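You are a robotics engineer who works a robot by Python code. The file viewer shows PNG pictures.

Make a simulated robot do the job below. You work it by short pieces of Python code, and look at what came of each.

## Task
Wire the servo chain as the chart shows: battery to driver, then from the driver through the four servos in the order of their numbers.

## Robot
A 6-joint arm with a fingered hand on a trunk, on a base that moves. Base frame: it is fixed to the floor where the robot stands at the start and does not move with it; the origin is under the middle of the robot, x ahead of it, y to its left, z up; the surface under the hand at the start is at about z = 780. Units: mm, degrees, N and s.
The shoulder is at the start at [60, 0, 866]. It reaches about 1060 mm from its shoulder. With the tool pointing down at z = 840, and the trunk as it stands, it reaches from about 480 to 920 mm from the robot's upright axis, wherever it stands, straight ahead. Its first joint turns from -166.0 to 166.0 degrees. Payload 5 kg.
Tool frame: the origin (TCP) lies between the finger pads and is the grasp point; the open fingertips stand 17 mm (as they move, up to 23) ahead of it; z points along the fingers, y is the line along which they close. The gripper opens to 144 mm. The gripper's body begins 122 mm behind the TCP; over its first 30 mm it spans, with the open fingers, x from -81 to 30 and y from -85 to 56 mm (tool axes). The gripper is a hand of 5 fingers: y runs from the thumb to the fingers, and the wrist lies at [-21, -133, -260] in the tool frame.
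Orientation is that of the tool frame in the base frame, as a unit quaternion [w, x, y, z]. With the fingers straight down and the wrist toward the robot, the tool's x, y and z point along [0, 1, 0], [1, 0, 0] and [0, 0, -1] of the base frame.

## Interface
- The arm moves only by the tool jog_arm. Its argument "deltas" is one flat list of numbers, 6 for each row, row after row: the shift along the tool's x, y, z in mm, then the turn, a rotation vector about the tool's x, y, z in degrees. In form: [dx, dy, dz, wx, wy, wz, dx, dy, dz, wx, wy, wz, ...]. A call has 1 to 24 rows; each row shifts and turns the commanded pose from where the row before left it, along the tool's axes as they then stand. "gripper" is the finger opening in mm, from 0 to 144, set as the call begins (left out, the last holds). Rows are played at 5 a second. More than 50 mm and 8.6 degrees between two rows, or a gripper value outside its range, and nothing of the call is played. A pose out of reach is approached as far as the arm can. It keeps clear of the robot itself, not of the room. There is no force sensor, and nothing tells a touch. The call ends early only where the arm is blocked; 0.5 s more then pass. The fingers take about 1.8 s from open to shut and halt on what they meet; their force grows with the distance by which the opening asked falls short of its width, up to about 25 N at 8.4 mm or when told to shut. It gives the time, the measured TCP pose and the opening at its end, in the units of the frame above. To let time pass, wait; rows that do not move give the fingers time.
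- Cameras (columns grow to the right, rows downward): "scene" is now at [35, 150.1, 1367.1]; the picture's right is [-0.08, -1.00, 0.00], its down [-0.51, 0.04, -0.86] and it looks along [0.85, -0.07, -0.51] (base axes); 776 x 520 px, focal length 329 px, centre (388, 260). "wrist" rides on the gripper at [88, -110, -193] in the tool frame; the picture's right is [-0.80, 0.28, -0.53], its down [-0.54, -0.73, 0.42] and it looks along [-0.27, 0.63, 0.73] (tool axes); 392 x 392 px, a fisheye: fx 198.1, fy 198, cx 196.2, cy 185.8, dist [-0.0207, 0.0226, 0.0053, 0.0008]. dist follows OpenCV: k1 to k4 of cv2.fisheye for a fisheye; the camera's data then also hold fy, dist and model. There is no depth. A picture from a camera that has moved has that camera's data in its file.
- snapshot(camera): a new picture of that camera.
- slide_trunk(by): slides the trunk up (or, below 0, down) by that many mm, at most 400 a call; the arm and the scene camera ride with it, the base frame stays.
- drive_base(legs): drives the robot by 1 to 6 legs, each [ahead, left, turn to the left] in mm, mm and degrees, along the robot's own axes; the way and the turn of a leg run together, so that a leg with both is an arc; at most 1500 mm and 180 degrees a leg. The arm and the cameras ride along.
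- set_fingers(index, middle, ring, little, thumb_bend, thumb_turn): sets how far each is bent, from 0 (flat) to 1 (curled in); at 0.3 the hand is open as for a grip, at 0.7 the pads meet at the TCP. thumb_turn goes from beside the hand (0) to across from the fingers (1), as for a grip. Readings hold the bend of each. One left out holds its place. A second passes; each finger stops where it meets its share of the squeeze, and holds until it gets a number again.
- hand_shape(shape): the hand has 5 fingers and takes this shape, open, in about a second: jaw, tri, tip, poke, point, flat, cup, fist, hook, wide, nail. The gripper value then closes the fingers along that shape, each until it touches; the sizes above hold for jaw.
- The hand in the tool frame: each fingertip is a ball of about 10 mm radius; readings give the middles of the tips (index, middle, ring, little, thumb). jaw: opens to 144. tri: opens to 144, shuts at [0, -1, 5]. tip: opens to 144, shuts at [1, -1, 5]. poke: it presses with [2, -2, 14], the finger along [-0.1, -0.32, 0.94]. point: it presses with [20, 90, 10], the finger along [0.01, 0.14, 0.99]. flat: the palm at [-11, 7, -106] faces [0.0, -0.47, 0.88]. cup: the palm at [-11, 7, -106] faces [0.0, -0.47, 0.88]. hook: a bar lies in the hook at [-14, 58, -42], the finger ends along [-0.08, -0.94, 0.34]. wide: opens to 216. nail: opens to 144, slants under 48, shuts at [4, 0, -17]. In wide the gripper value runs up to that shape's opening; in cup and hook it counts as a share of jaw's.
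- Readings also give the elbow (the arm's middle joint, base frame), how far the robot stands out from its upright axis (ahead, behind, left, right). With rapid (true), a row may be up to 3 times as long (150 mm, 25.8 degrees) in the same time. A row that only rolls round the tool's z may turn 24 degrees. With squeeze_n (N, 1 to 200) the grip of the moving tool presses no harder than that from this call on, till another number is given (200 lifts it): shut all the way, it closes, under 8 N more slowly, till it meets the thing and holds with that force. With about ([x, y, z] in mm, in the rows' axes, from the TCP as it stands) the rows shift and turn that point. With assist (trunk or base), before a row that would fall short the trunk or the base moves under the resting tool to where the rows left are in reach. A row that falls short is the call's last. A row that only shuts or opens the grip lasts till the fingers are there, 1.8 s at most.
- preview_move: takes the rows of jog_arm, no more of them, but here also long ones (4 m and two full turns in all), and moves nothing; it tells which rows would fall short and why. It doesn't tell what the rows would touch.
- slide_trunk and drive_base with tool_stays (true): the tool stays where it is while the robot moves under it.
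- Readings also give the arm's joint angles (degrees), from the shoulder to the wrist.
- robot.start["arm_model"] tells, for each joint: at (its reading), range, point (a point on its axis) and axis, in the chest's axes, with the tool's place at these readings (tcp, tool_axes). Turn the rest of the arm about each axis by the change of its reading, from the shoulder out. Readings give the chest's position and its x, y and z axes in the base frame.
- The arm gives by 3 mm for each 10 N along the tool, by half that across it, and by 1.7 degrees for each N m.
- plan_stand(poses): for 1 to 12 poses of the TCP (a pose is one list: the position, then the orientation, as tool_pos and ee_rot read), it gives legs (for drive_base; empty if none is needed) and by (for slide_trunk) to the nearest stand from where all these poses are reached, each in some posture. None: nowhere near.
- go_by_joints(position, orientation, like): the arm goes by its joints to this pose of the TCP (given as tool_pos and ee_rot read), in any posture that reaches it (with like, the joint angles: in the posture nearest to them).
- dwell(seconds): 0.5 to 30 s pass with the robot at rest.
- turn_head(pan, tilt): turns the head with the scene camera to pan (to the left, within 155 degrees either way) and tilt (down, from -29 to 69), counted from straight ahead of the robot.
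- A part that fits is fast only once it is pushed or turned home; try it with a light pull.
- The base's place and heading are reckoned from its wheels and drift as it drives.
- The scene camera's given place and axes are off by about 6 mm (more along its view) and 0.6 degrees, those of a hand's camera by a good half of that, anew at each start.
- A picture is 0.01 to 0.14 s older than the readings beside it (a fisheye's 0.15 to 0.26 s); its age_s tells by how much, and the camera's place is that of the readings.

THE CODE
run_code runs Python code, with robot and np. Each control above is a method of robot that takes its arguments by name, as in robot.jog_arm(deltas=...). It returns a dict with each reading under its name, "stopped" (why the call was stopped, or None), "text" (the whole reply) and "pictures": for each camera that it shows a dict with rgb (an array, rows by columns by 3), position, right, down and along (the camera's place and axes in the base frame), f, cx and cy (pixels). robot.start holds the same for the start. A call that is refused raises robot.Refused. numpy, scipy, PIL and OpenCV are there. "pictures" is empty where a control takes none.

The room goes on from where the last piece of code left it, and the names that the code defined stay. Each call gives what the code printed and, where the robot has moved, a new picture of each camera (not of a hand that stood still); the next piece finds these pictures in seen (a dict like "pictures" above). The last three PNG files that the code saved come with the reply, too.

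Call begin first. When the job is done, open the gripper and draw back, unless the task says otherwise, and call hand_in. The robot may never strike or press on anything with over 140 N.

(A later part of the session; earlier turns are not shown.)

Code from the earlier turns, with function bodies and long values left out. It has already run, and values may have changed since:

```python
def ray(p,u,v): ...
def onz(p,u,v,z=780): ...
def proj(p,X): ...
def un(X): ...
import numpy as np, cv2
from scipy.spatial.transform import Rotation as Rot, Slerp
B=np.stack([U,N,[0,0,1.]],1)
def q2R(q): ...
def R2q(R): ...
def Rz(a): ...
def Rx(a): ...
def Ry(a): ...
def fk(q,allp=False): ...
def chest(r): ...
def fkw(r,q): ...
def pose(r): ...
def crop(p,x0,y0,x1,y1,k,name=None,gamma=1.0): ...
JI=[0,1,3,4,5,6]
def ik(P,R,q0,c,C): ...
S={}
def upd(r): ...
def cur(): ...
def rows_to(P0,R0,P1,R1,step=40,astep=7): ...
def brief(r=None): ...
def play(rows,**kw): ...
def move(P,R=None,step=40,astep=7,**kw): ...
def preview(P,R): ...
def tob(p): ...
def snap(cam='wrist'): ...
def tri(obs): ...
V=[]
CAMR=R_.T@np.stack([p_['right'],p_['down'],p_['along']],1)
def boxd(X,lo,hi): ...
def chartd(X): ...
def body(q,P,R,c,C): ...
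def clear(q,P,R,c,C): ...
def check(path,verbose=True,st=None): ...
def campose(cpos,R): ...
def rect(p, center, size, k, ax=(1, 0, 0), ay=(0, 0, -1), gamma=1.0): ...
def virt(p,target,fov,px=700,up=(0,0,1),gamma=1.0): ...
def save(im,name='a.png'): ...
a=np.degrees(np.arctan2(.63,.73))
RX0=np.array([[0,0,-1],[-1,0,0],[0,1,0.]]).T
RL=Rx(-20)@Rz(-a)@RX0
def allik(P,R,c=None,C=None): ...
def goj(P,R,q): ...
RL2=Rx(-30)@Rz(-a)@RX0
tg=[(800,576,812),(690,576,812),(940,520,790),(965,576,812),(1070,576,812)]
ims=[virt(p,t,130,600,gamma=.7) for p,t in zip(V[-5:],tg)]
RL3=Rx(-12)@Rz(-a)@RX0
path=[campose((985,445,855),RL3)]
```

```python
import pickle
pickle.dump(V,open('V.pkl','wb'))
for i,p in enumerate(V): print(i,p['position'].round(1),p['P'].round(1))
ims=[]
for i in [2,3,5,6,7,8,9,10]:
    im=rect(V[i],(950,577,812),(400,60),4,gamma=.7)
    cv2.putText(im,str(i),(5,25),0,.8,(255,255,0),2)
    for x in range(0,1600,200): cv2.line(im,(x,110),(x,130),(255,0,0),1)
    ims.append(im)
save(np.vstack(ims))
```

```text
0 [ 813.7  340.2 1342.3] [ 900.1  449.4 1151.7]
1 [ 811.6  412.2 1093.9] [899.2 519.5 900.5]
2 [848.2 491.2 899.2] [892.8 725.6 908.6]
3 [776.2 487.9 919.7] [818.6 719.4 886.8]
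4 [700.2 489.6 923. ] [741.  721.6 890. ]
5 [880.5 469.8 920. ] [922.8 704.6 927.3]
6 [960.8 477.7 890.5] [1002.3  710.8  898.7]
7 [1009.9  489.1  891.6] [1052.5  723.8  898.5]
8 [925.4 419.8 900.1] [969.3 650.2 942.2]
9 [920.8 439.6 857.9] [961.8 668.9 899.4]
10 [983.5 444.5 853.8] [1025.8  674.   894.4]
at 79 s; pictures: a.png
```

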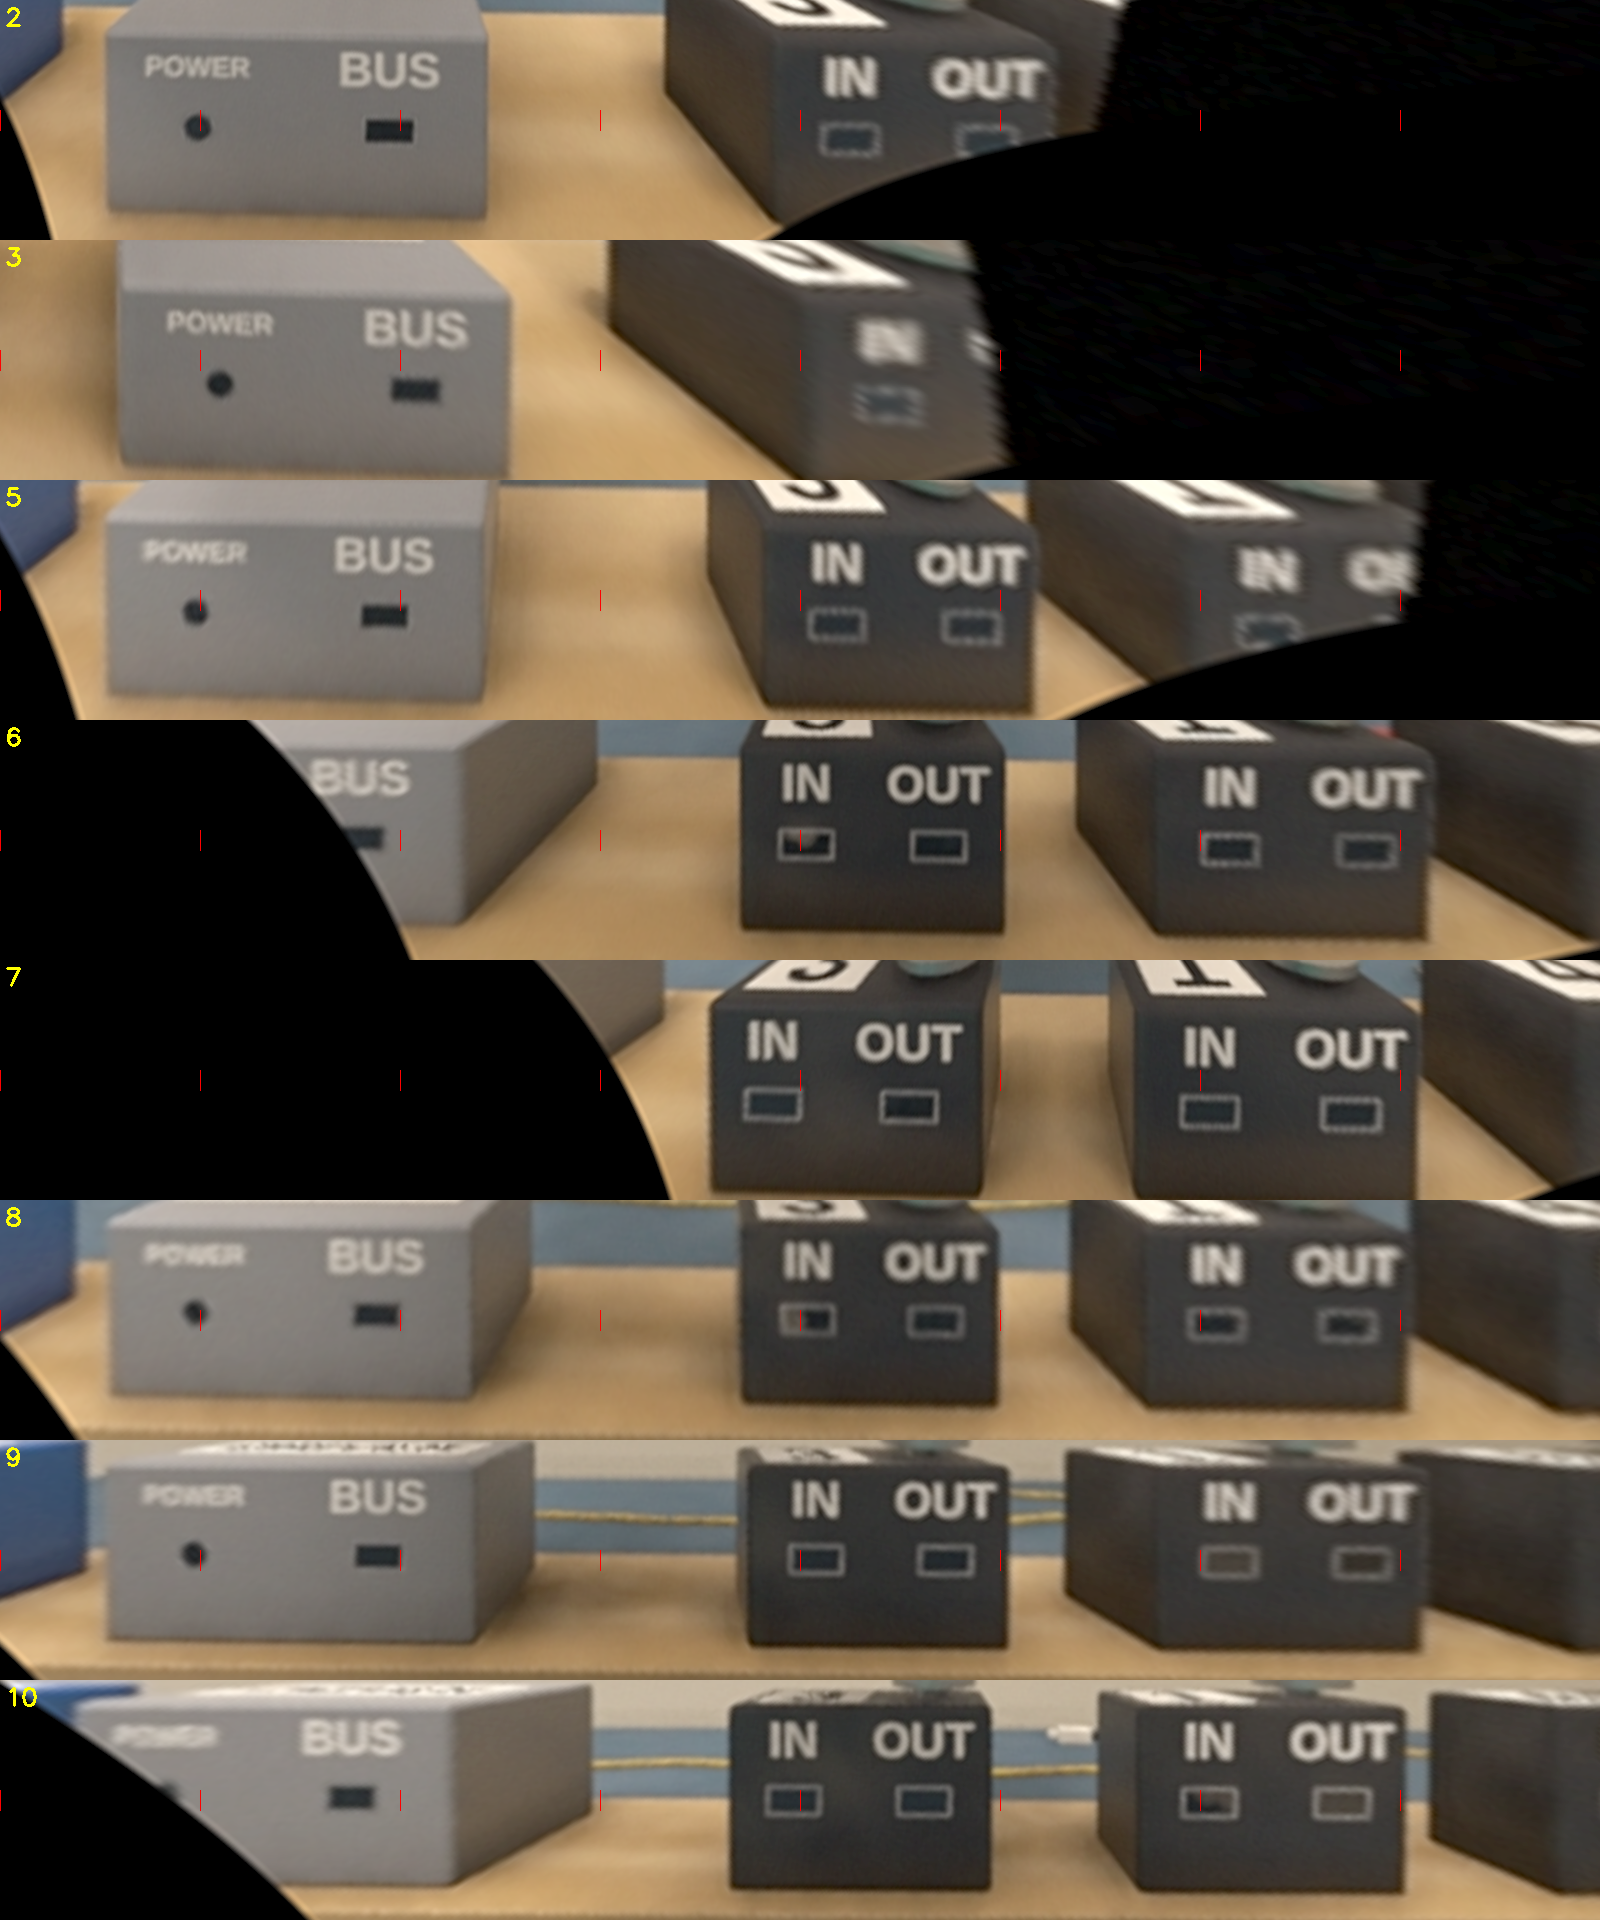

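```python
for p in V:
    Rc=np.stack([p['right'],p['down'],p['along']],1)
    print((p['R'].T@(p['position']-p['P'])).round(2), np.degrees(Rot.from_matrix(CAMR.T@p['R'].T@Rc).as_rotvec()).round(2), p['age_s'])
for i in range(3):
    r=upd(robot.dwell(seconds=.5)); print(r['tool_pos'],r['ee_rot'],r['joint angles'],r['chest position']); p=snap(); print(p['position'],p['along'], np.abs(p['rgb'].astype(float)-V[-1]['rgb']).mean())
print(robot.snapshot(camera='wrist')['text'])
```

```text
[  86.19 -108.3  -191.16] [-0.15 -0.09  0.17] 0.183
[  87.78 -108.67 -192.5 ] [-0.12  0.09  0.09] 0.176
[  88.39 -108.73 -193.38] [-0.12  0.01  0.1 ] 0.153
[  87.15 -109.95 -191.82] [-0.07  0.07 -0.  ] 0.183
[  87.34 -109.57 -192.16] [-0.19 -0.11  0.02] 0.161
[  88.14 -110.33 -192.46] [-0.12  0.04 -0.03] 0.152
[  86.44 -110.38 -191.04] [-0.01 -0.    0.09] 0.18
[  88.82 -109.72 -192.43] [-0.29  0.11  0.02] 0.173
[  88.42 -109.33 -192.42] [-0.08 -0.02  0.03] 0.184
[  87.62 -109.02 -190.75] [-0.11 -0.03 -0.01] 0.164
[  86.86 -109.02 -191.46] [-0.01 -0.09  0.19] 0.176
[1218.7, 143.6, 894.6] [0.645, -0.196, 0.735, 0.08] [5.2, 49.2, 0.0, 102.1, 12.8, -57.8, -74.1] [728.2, -565.6, 1114.6]
[984.71742817 443.78940575 853.5       ] [0.00207442 0.9981822  0.0602    ] 4.614225409551576
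[1218.7, 143.6, 894.6] [0.645, -0.196, 0.735, 0.08] [5.1, 49.2, 0.0, 102.1, 12.9, -57.8, -74.1] [728.2, -565.6, 1114.6]
[984.71742817 443.78940575 853.6       ] [0.00216383 0.99822697 0.0602    ] 2.2575359225322784
[1218.7, 143.6, 894.6] [0.645, -0.196, 0.735, 0.08] [5.1, 49.2, 0.0, 102.1, 12.8, -57.8, -74.1] [728.2, -565.6, 1114.6]
[984.71742817 443.78940575 853.5       ] [0.00216383 0.99822697 0.0602    ] 7.005301610440094
taken
at 81 s; pictures: scene, wrist
```

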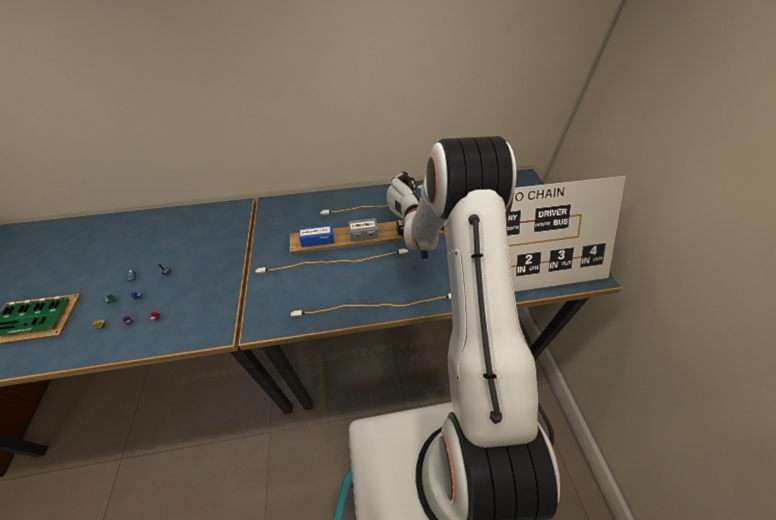

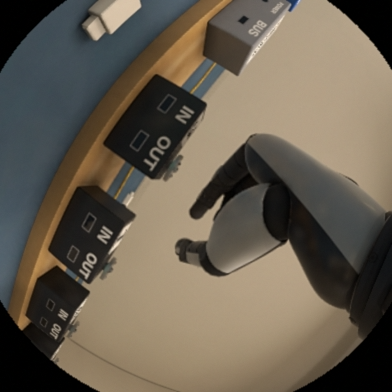

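```python
def rest(cam='wrist',t=.6):
    upd(robot.dwell(seconds=t)); return snap(cam)
V.append(rest())
RL5=Rz(-30)@Rx(-25)@Rz(-a)@RX0
RL6=Rz(-10)@Rx(-40)@Rz(-a)@RX0
path=[campose((1010,490,900),RL),campose((1020,520,910),RL5),campose((980,540,980),RL6),campose((860,540,980),RL6),campose((830,500,900),RL),campose((700,490,895),RL)]
ok=check(path)
print(ok)
```

```text
[1051.  723.  909.] q [  7.  49.   0.  90.   3. -35. -78.] err 0.0 jump 23
  [1172.  701.  898.] q [   7.   56.    0.   76.   69.  -32. -130.] err 0.0 jump 24
  [1059.  751.  908.] q [   4.   53.    0.   73.   90.   -9. -172.] err 18.0 jump 28
  [939. 751. 908.] q [  -7.   54.    0.   71.  101.  -19. -172.] err 17.4 jump 4
  [871. 733. 909.] q [ -11.   51.    0.   87.   36.  -35. -101.] err 0.0 jump 37
  [741. 723. 904.] q [ -23.   55.    0.   80.   59.  -39. -116.] err 0.0 jump 8
  {'table': (87, 'cam'), 'board': (48, 'knuckles'), 'wall': (86, 'knuckles'), 'rwall': (417, 'knuckles'), 'chart': (64, 'fore')}
False
at 81 s; pictures: scene, wrist
```

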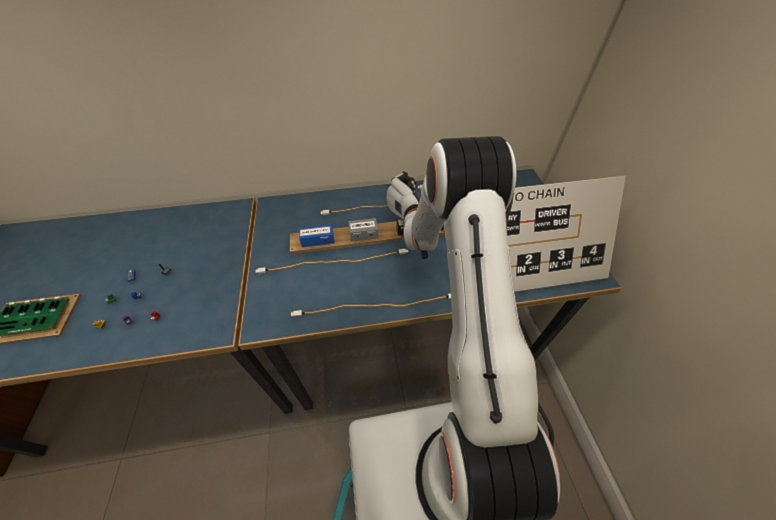

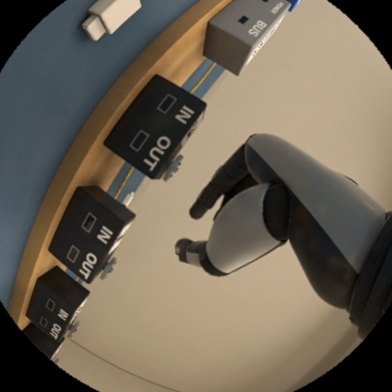

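```python
path=[campose((1010,490,900),RL),campose((1020,520,910),RL5),campose((1000,545,940),RL2),campose((860,545,940),RL2),campose((830,500,900),RL),campose((690,490,895),RL),campose((680,540,940),RL2)]
if check(path):
    for P,R in path:
        move(P,R,step=25); V.append(rest())
    brief()
pickle.dump(V,open('V.pkl','wb'))
ims=[]
for i in range(12,len(V)):
    im=rect(V[i],(980,592,840),(800,70),2.4,ay=(0,-1,0),gamma=.8)
    cv2.putText(im,str(i),(5,25),0,.8,(255,255,0),2)
    for x in range(48,1920,120): cv2.line(im,(x,74),(x,94),(255,0,0),1)
    ims.append(im)
save(np.vstack(ims))
```

```text
[1051.  723.  909.] q [  7.  49.   0.  90.   3. -35. -78.] err 0.0 jump 23
  [1172.  701.  898.] q [   7.   56.    0.   76.   69.  -32. -130.] err 0.0 jump 24
  [1041.  776.  908.] q [  5.  55.   0.  72.  -7.  -8. -82.] err 0.0 jump 45
  [901. 776. 908.] q [  -7.   55.    0.   72.   59.  -13. -138.] err 0.0 jump 27
  [871. 733. 909.] q [ -11.   51.    0.   87.   36.  -35. -101.] err 0.0 jump 37
  [731. 723. 904.] q [ -23.   56.    0.   79.   60.  -39. -117.] err 0.0 jump 8
  [721. 771. 908.] q [ -22.   62.    0.   59.  101.  -26. -167.] err 0.0 jump 50
  {'table': (87, 'cam'), 'board': (48, 'knuckles'), 'wall': (82, 'knuckles'), 'rwall': (417, 'knuckles'), 'chart': (64, 'fore')}
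Traceback (most recent call last):
  File "code21", line 14, in <module>
    save(np.vstack(ims))
         ~~~~~~~~~^^^^^
ValueError: need at least one array to concatenate
at 81 s; pictures: none, as the robot has not moved
```

```python
RL2=Rx(-23)@Rz(-a)@RX0
path=[campose((1010,490,900),RL),campose((1020,520,910),RL5),campose((1000,535,930),RL2),campose((860,535,930),RL2),campose((830,500,900),RL),campose((690,490,895),RL),campose((680,530,930),RL2)]
if check(path):
    for P,R in path:
        move(P,R,step=25,astep=4); V.append(rest())
    brief()
    pickle.dump(V,open('V.pkl','wb'))
    ims=[]
    for i in range(12,len(V)):
        im=rect(V[i],(980,592,840),(800,70),2.4,ay=(0,-1,0),gamma=.8)
        cv2.putText(im,str(i),(5,25),0,.8,(255,255,0),2)
        for x in range(48,1920,120): cv2.line(im,(x,74),(x,94),(255,0,0),1)
        ims.append(im)
    save(np.vstack(ims))
```

```text
[1051.  723.  909.] q [  7.  49.   0.  90.   3. -35. -78.] err 0.0 jump 23
  [1172.  701.  898.] q [   7.   56.    0.   76.   69.  -32. -130.] err 0.0 jump 24
  [1041.  768.  926.] q [  5.  52.   0.  79.   0. -21. -82.] err 0.0 jump 28
  [901. 768. 926.] q [  -7.   53.    0.   79.   36.  -24. -109.] err 0.0 jump 12
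  [871. 733. 909.] q [ -11.   51.    0.   87.   36.  -35. -101.] err 0.0 jump 12
  [731. 723. 904.] q [ -23.   56.    0.   79.   60.  -39. -117.] err 0.0 jump 8
  [721. 763. 926.] q [ -23.   59.    0.   67.   75.  -30. -139.] err 0.0 jump 22
  {'table': (87, 'cam'), 'board': (48, 'knuckles'), 'wall': (95, 'knuckles'), 'rwall': (417, 'knuckles'), 'chart': (64, 'fore')}
t 97.4 P [723.7 761.6 926.9] q [-22.3, 58.4, 0.0, 67.7, 73.7, -30.1, -137.0] gap 30.8 stop None
at 97 s; pictures: scene, wrist, a.png
```

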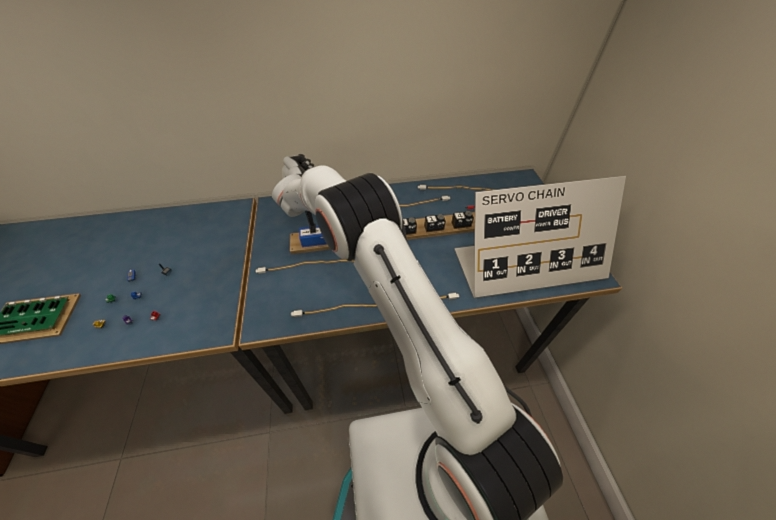

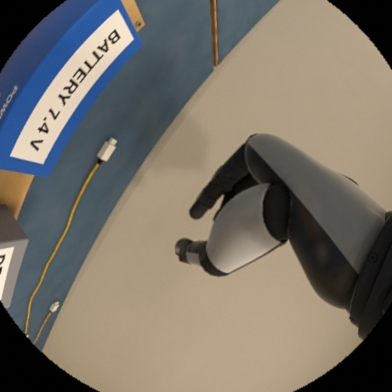

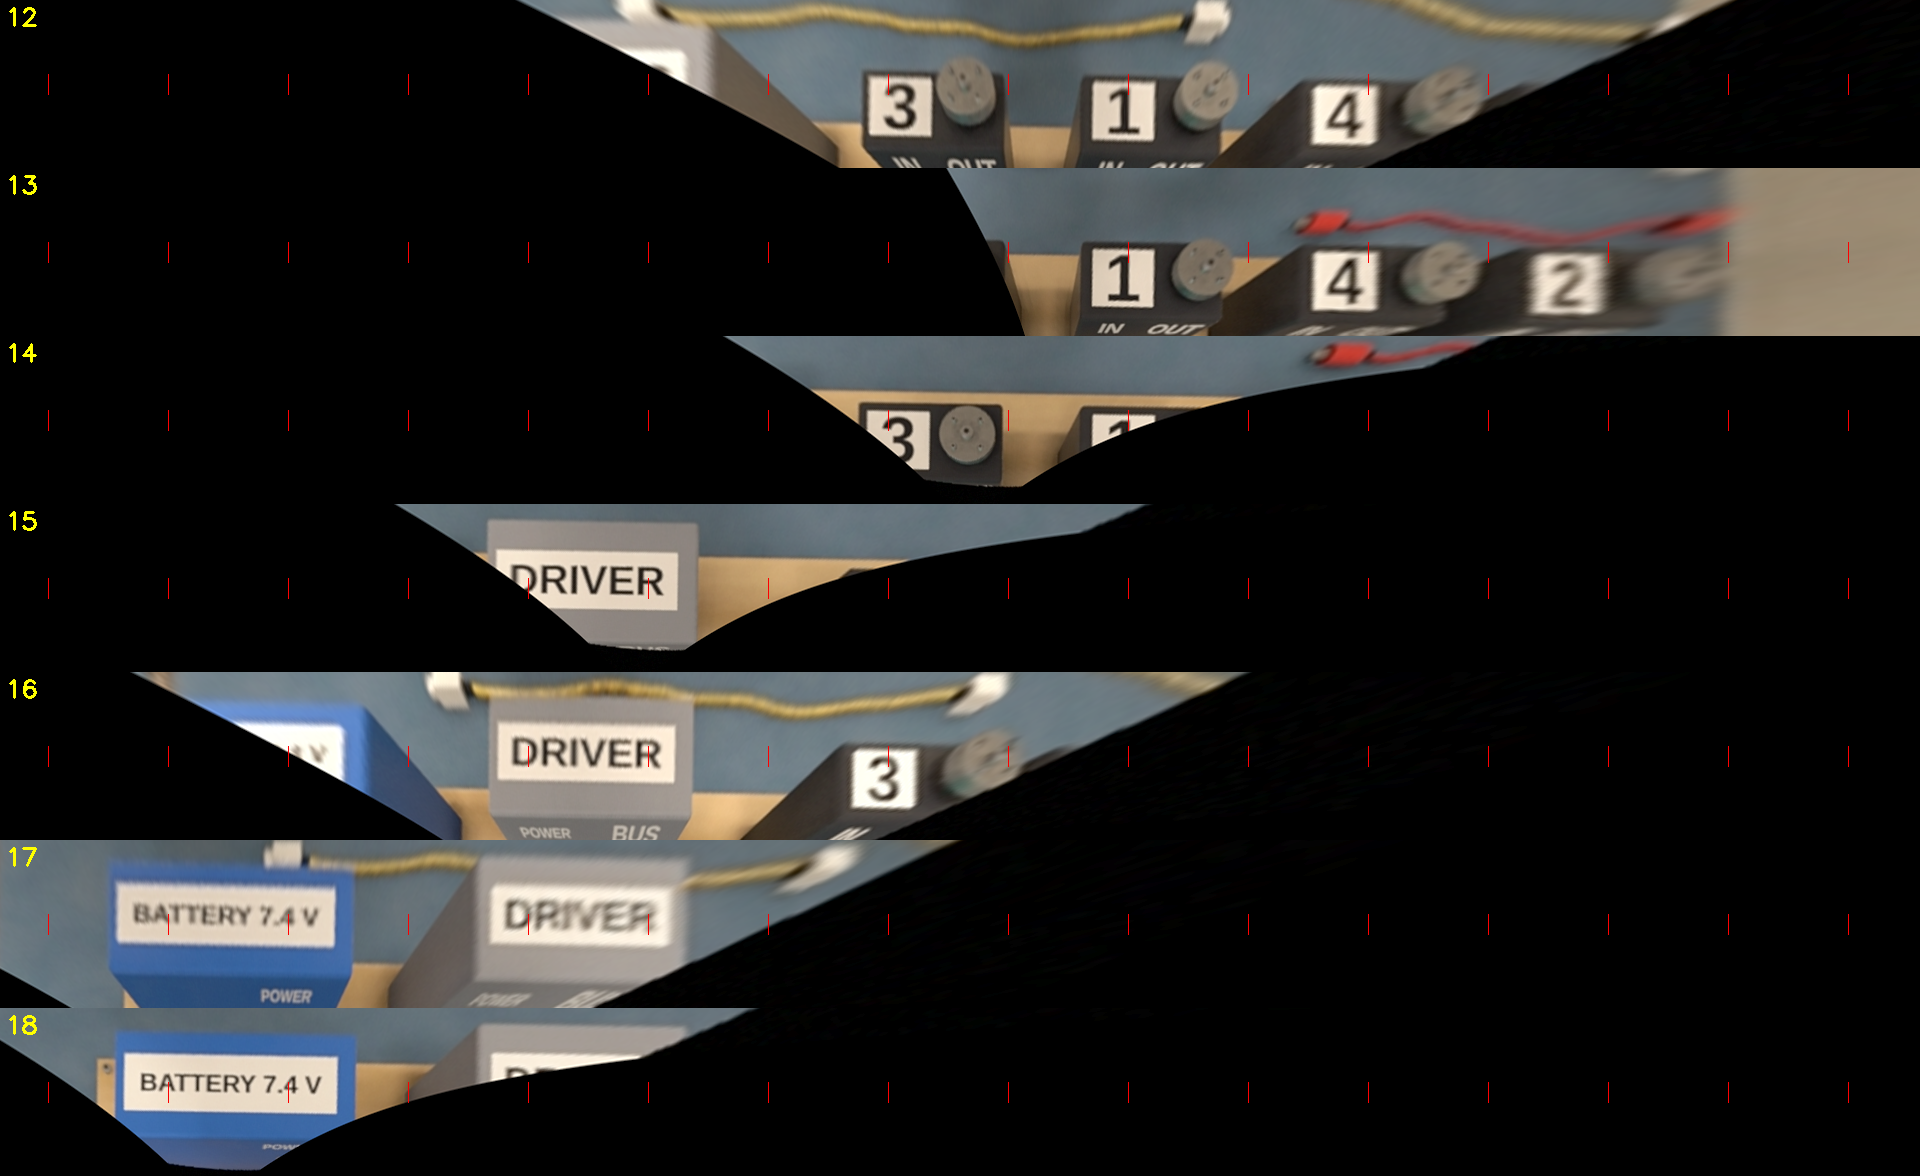

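```python
def yawR(deg,tilt=0):
    # tool down, tool x (plug nose) heading deg from +u ; tilt>0 leans the hand back from the nose
    return Rz(deg)@np.array([[1,0,0],[0,-1,0],[0,0,-1.]])@Ry(tilt)
print(yawR(90).round(2), yawR(90,20).round(2))
poses={'bat':((700,548,825),yawR(90)),'bus':((850,548,825),yawR(90)),'s1':((1050,548,825),yawR(90)),'s2':((1260,548,825),yawR(90)),
'A0':((495,520,796),yawR(180)),'A1':((935,510,796),yawR(0)),'B0':((600,340,796),yawR(180)),'B1':((1040,318,796),yawR(0)),'C0':((705,745,796),yawR(180)),'D0':((1080,820,796),yawR(180)),'R0':((1220,675,796),yawR(180)),'mid':((950,440,796),yawR(90))}
c0,C0=chest(S['r'])
for (bu,bn,bz) in [(900,-30,1115),(900,-30,950),(1000,-30,1050)]:
    print('base',bu,bn,bz)
    c=B@np.array([bu,bn,bz])
    for k,(P,R) in poses.items():
        sol=allik(P,R,c,C0)
        print('  ',k,[(q[JI].round().astype(int).tolist(),clear(q,np.array(P,float),R,c,C0)['chart'][0]) for q in sol])
```

```text
[[ 0.  1.  0.]
 [ 1. -0.  0.]
 [ 0.  0. -1.]] [[ 0.    1.    0.  ]
 [ 0.94 -0.    0.34]
 [ 0.34  0.   -0.94]]
base 900 -30 1115
   bat [([-35, 44, 89, -57, 86, 116], 326)]
   bus [([-21, 36, 105, -60, 72, 117], 180), ([-21, 36, 105, 160, -72, -23], 180)]
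   s1 [([1, 32, 111, -68, 57, 113], 16), ([1, 32, 111, 143, -57, -36], 16)]
   s2 [([24, 38, 101, -71, 46, 100], 11), ([24, 38, 101, 133, -46, -56], 11)]
   A0 [([-48, 39, 105, -81, 32, 103], 366), ([-48, 39, 105, 115, -32, -60], 366)]
   A1 [([0, 49, 85, -150, -99, 30], 137), ([0, 49, 85, -31, 99, 149], 137)]
   B0 [([-58, 21, 140, -104, 36, 139], 366), ([-58, 21, 140, 94, -36, -23], 366)]
   B1 [([15, 30, 122, -31, 76, 151], -28)]
   C0 [([-18, 48, 87, -53, 16, 57], 303), ([-18, 48, 87, 135, -16, -115], 303)]
   D0 [([16, 60, 64, -146, -25, 147], 84), ([16, 60, 64, 21, 25, -46], 84)]
   R0 [([33, 49, 85, -116, -27, 105], 5), ([33, 49, 85, 50, 27, -89], 5)]
   mid [([-13, 27, 129, -68, 56, 132], 71), ([-13, 27, 129, 142, -56, -18], 71)]
base 900 -30 950
   bat [([-35, 31, 86, -63, 105, 99], 295)]
   bus [([-21, 20, 101, -62, 91, 98], 180)]
   s1 [([1, 16, 108, -63, 74, 90], 16), ([1, 16, 108, 158, -74, -49], 16)]
   s2 [([24, 23, 98, -61, 60, 76], 5), ([24, 23, 98, 152, -60, -72], 5)]
   A0 [([-48, 22, 104, -58, 43, 70], 295), ([-48, 22, 104, 144, -43, -87], 295)]
   A1 [([0, 35, 84, -139, -122, 41], 137), ([0, 35, 84, -43, 122, 137], 137)]
   B0 [([-59, -6, 138, -66, 45, 87], 295), ([-59, -6, 138, 138, -45, -69], 295)]
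   B1 [([15, 10, 120, -157, -104, 21], -28), ([15, 10, 120, -42, 104, 136], -28)]
   C0 [([-18, 34, 85, -31, 31, 26], 270)]
   D0 [([16, 48, 62, -152, -41, 163], 40), ([16, 48, 62, 7, 41, -39], 40)]
   R0 [([33, 35, 83, -134, -40, 132], -12), ([33, 35, 83, 25, 40, -69], -12)]
   mid [([-13, 4, 127, -62, 76, 105], 71), ([-13, 4, 127, 160, -76, -33], 71)]
base 1000 -30 1050
   bat [([-42, 47, 73, -60, 104, 107], 295)]
   bus [([-31, 35, 95, -59, 87, 111], 180)]
   s1 [([-10, 26, 110, -63, 71, 108], 16), ([-10, 26, 110, 156, -71, -33], 16)]
   s2 [([13, 27, 108, -67, 56, 98], 11), ([13, 27, 108, 143, -56, -52], 11)]
   A0 [([-54, 41, 89, -63, 44, 81], 300), ([-54, 41, 89, 140, -44, -76], 300)]
   A1 [([-9, 44, 84, -141, -108, 41], 137), ([-9, 44, 84, -29, 108, 152], 137)]
   B0 [([-66, 19, 126, -77, 43, 109], 300), ([-66, 19, 126, 125, -43, -48], 300)]
   B1 [([2, 19, 126, -157, -85, 23], -28), ([2, 19, 126, -26, 85, 154], -28)]
   C0 [([-26, 47, 78, -45, 29, 48], 251), ([-26, 47, 78, 150, -29, -117], 252)]
   D0 [([8, 50, 72, -159, -25, 166], 68), ([8, 50, 72, 8, 25, -27], 68)]
   R0 [([24, 36, 97, -123, -22, 115], 2), ([24, 36, 97, 46, 22, -76], 2)]
   mid [([-26, 20, 124, -58, 71, 123], 71), ([-26, 20, 124, 161, -71, -18], 71)]
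at 97 s; pictures: none, as the robot has not moved
```

```python
move((720,700,1080),step=40); brief()
Pa=np.array([800,480,1080.]); sol=allik(Pa,yawR(90)); print([q.round() for q in sol])
q=[q for q in sol if q[5]>0][0]
goj(Pa,yawR(90),q)
r=upd(robot.drive_base(legs=[[150,-20,0]])); brief(); print(B.T@np.array(r['chest position']), r['robot x, y, heading'])
r=upd(robot.turn_head(pan=0,tilt=20)); ps=snap('scene'); print(ps['position'],ps['along'])
```

```text
t 98.9 P [ 721.1  699.7 1077.6] q [-24.5, 36.7, 0.0, 82.7, 89.3, -29.7, -153.2] gap 30.8 stop None
[array([-23.,  31.,   0.,  72., -71., 112.,  79.])]
t 105.4 P [ 800.9  480.1 1079.8] q [-22.8, 31.3, 0.0, 71.8, -70.5, 112.7, 78.8] gap 30.8 stop None
t 107.1 P [ 821.2  631.  1080.2] q [-22.9, 31.4, 0.0, 71.8, -70.7, 112.7, 78.8] gap 30.8 stop None
[ 925.03533304  -30.42766218 1115.5       ] [811.5, -440.8, 62.8]
[ 768.93244798   11.06799153 1635.3       ] [ 0.01136772  0.93920038 -0.3432    ]
at 108 s; pictures: scene, wrist
```

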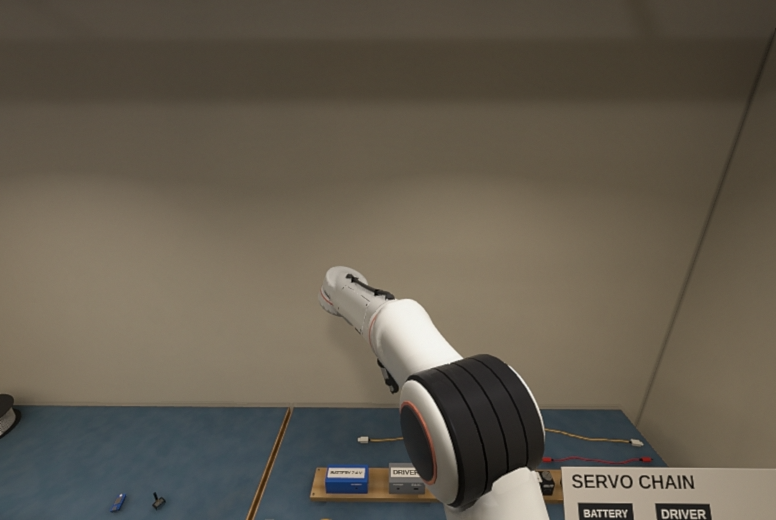

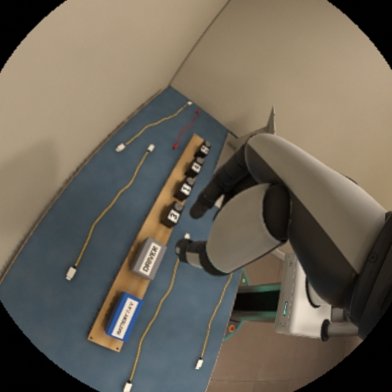

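```python
def Rxz(x,z):
    x=np.array(x,float); x/=np.linalg.norm(x); z=np.array(z,float); z=z-x*(x@z); z/=np.linalg.norm(z)
    return np.stack([x,np.cross(z,x),z],1)
for P in [(730,240,1560),(700,260,1520)]:
  for z in [(-1,0,0),(-1,0,1),(0,0,1),(-1,0,-1),(1,0,0)]:
    xdir=ps['position']-np.array(P)
    R=Rxz(xdir,z); print(P,z,[q[JI].round().tolist() for q in allik(P,R)])
```

```text
(730, 240, 1560) (-1, 0, 0) [[13.0, -36.0, 133.0, -8.0, -127.0, 158.0], [13.0, -36.0, 133.0, 82.0, 127.0, -112.0]]
(730, 240, 1560) (-1, 0, 1) []
(730, 240, 1560) (0, 0, 1) []
(730, 240, 1560) (-1, 0, -1) [[13.0, -18.0, 90.0, -21.0, -155.0, -169.0], [13.0, -18.0, 90.0, 27.0, 155.0, -121.0]]
(730, 240, 1560) (1, 0, 0) []
(700, 260, 1520) (-1, 0, 0) [[4.0, -32.0, 138.0, -9.0, -123.0, 151.0], [4.0, -32.0, 138.0, 85.0, 123.0, -114.0]]
(700, 260, 1520) (-1, 0, 1) []
(700, 260, 1520) (0, 0, 1) []
(700, 260, 1520) (-1, 0, -1) [[5.0, -14.0, 95.0, 31.0, 148.0, -117.0]]
(700, 260, 1520) (1, 0, 0) []
at 108 s; pictures: none, as the robot has not moved
```

```python
if check([((800,450,1150),yawR(90))]):
    move((800,450,1150),yawR(90)); brief()
P=np.array([730,240,1560.]); R=Rxz(ps['position']-P,(-1,0,0))
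goj(P,R,[13,-36,0,133,82,127,-112])
ims=[]
for sh in ['tip','nail']:
    upd(robot.hand_shape(shape=sh)); r=upd(robot.jog_arm(deltas=[0]*6,gripper=14)); p=rest('scene'); print(r['fingertips'],r['finger_gap'])
    P,R=cur()
    im=rect(p,P+R@np.array([0,0,-30]),(140,120),6,R[:,1],R[:,2],gamma=.6)
    for y in range(-60,61,10):
        for z in range(-80,30,10): cv2.circle(im,(int((y+70)*6),int((z+90)*6)),1,(255,0,0),-1)
    for f in (0,4):
        t=r['fingertips'][f]; cv2.circle(im,(int((t[1]+70)*6),int((t[2]+90)*6)),60,(0,255,0),1)
    ims.append(im)
save(np.hstack(ims))
```

```text
[ 800.  450. 1150.] q [-34.   5.   0.  98. -72. 121.  83.] err 0.0 jump 8
  {'table': (340, 'upper'), 'board': (285, 'knuckles'), 'wall': (183, 'cam'), 'rwall': (563, 'upper'), 'chart': (246, 'knuckles')}
t 110.0 P [ 801.9  450.8 1149.8] q [-33.5, 4.3, 0.0, 98.9, -72.0, 120.6, 83.3] gap 30.8 stop None
t 115.7 P [ 730.   238.9 1560.1] q [13.4, -36.0, 0.0, 132.8, 82.1, 127.0, -111.9] gap 30.8 stop None
[[0.8, 17.2, 6.5], [-12.4, -5.1, -67.7], [-35.2, -10.0, -77.3], [-51.4, -11.6, -88.5], [-0.1, -18.8, 3.7]] 13.7
[[4.9, 15.8, -16.5], [-12.3, -5.5, -68.1], [-35.9, -9.9, -79.0], [-51.4, -11.6, -88.5], [2.9, -17.1, -17.7]] 13.2
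at 125 s; pictures: scene, wrist, a.png
```

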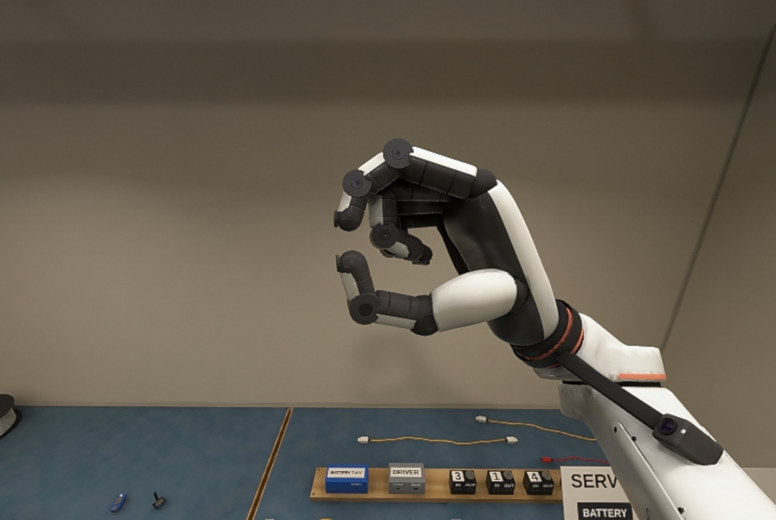

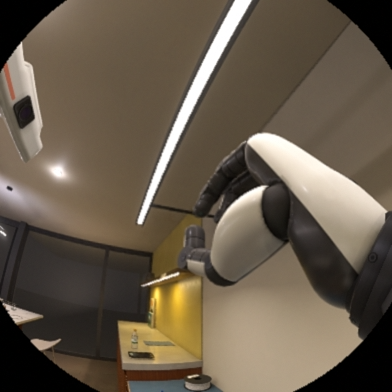

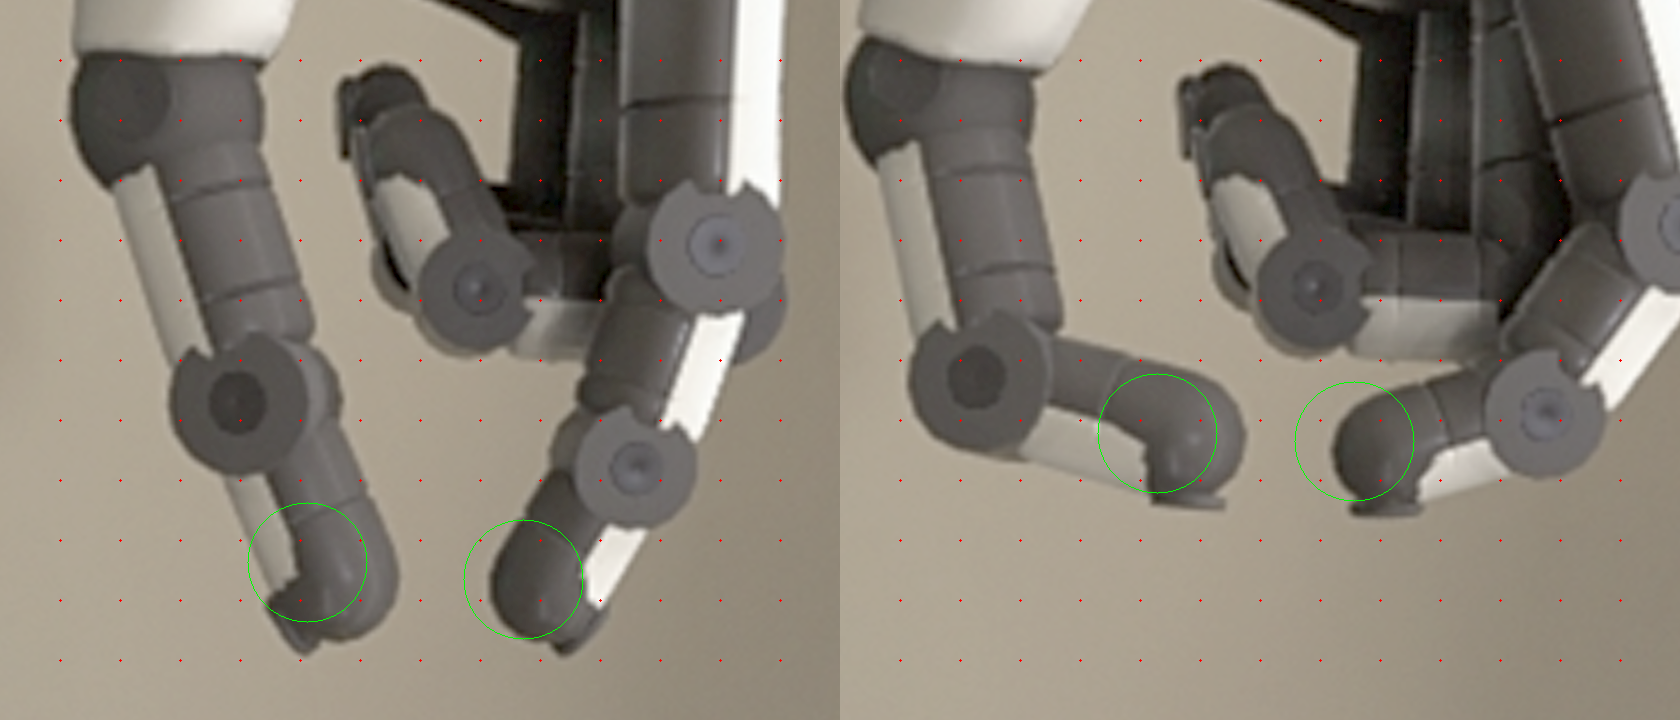

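```python
upd(robot.hand_shape(shape='tip')); upd(robot.jog_arm(deltas=[0]*6,gripper=28))
goj((800,450,1150),yawR(90),[-34,5,0,98,-72,120,83])
upd(robot.turn_head(pan=-10,tilt=52))
NB=len(V)   # views from here on: second base place
path=[((800,540,950),yawR(90)),((720,540,880),yawR(90)),((820,540,880),yawR(90)),((920,540,880),yawR(90)),((1000,540,880),yawR(90))]
if check(path):
    for P,R in path:
        move(P,R,step=30); V.append(rest())
    brief()
    crop(V[-1],0,0,392,392,3,'a.png')
```

```text
t 134.7 P [ 800.   449.8 1149.6] q [-33.5, 4.6, 0.0, 98.4, -72.1, 121.2, 82.7] gap 28.0 stop None
  [800. 540. 950.] q [-29.  27.   0.  98. -60.  92. 105.] err 0.0 jump 7
  [720. 540. 880.] q [-35.  39.   0.  90. -58.  91. 112.] err 0.0 jump 6
  [820. 540. 880.] q [-27.  32.   0. 101. -59.  82. 112.] err 0.0 jump 6
  [920. 540. 880.] q [-17.  28.   0. 109. -61.  73. 111.] err 0.0 jump 5
  [1000.  540.  880.] q [ -8.  26.   0. 112. -64.  67. 109.] err 0.0 jump 5
  {'table': (128, 'knuckles'), 'board': (87, 'knuckles'), 'wall': (229, 'cam'), 'rwall': (488, 'knuckles'), 'chart': (50, 'knuckles')}
t 146.4 P [1001.7  540.9  880.2] q [-7.3, 25.4, 0.0, 112.1, -63.6, 66.9, 108.8] gap 28.0 stop None
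at 146 s; pictures: scene, wrist, a.png
```

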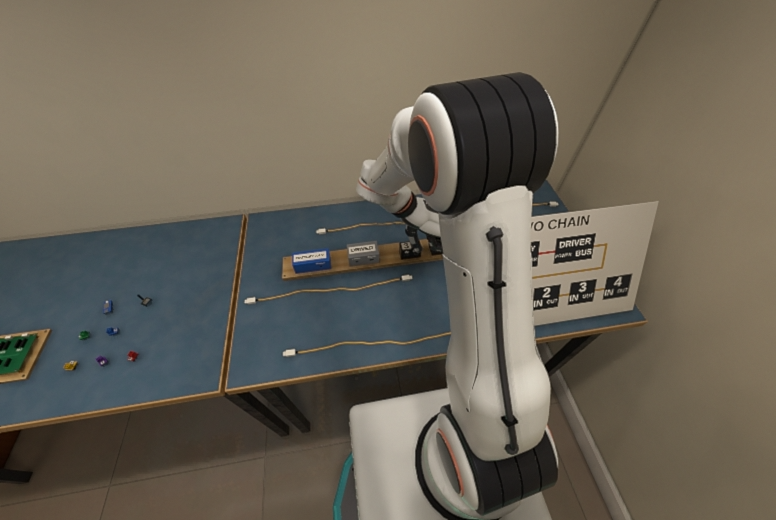

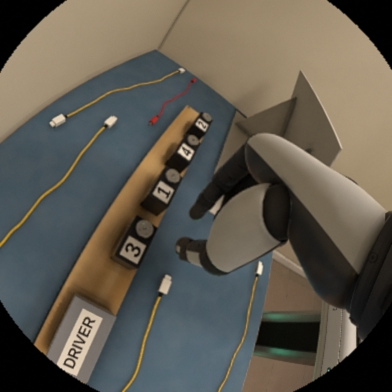

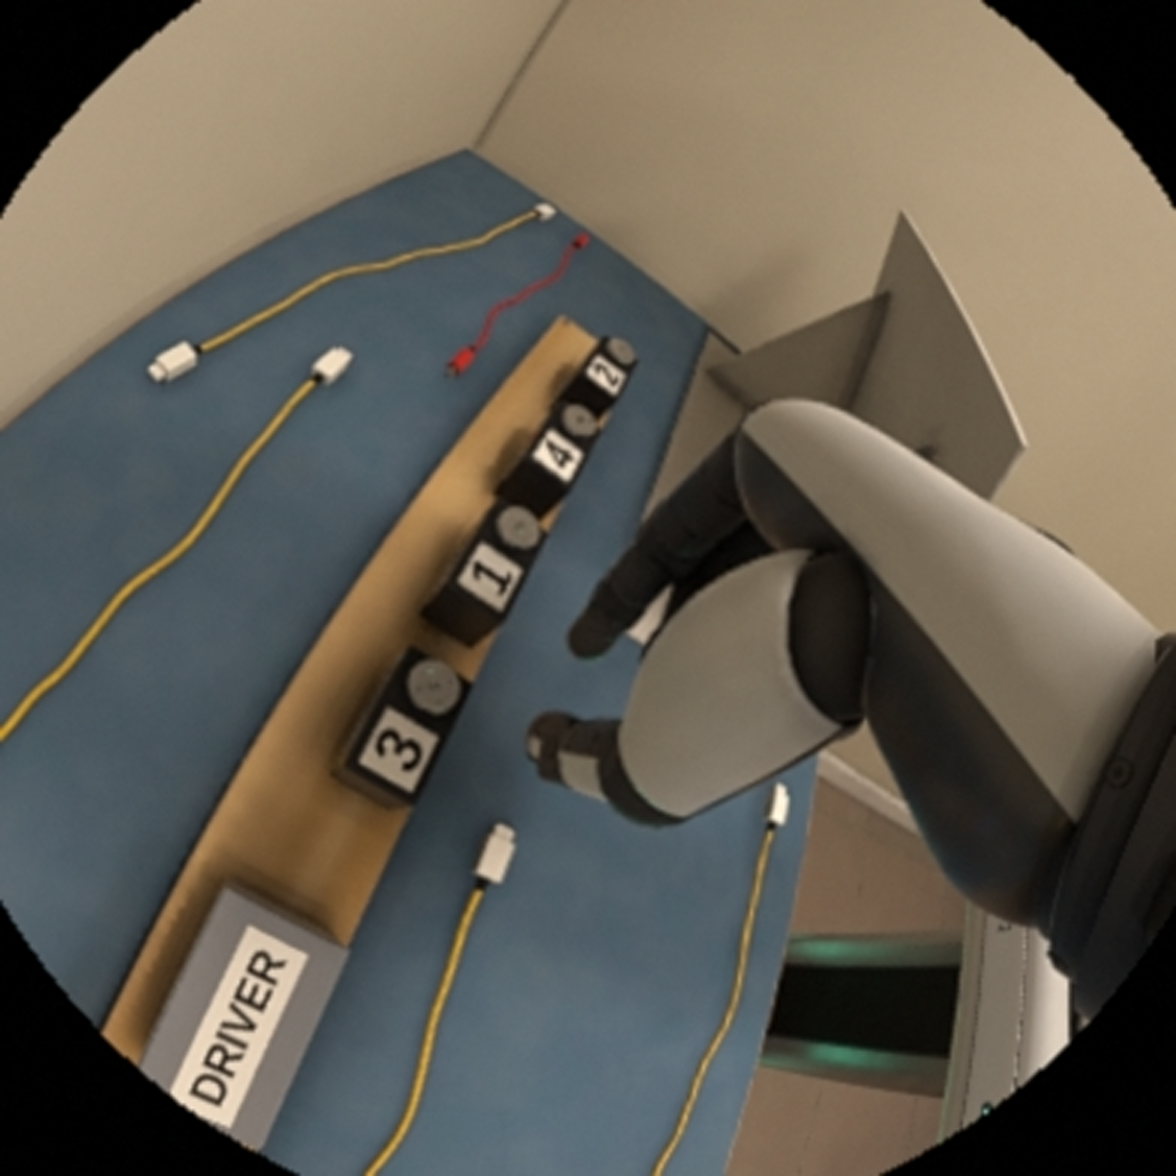

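```python
pickle.dump(V,open('V.pkl','wb'))
save(np.hstack([crop(V[i],170,40,392,250,3,gamma=.7) for i in (NB+1,NB+2,NB+4)]),'b.png')
ims=[]
for i in range(NB,len(V)):
    im=rect(V[i],(980,592,840),(800,70),2.4,ay=(0,-1,0),gamma=.8)
    cv2.putText(im,str(i),(5,25),0,.8,(255,255,0),2)
    for x in range(48,1920,120): cv2.line(im,(x,74),(x,94),(255,0,0),1)
    ims.append(im)
save(np.vstack(ims))
```

```text
at 146 s; pictures: b.png, a.png
```

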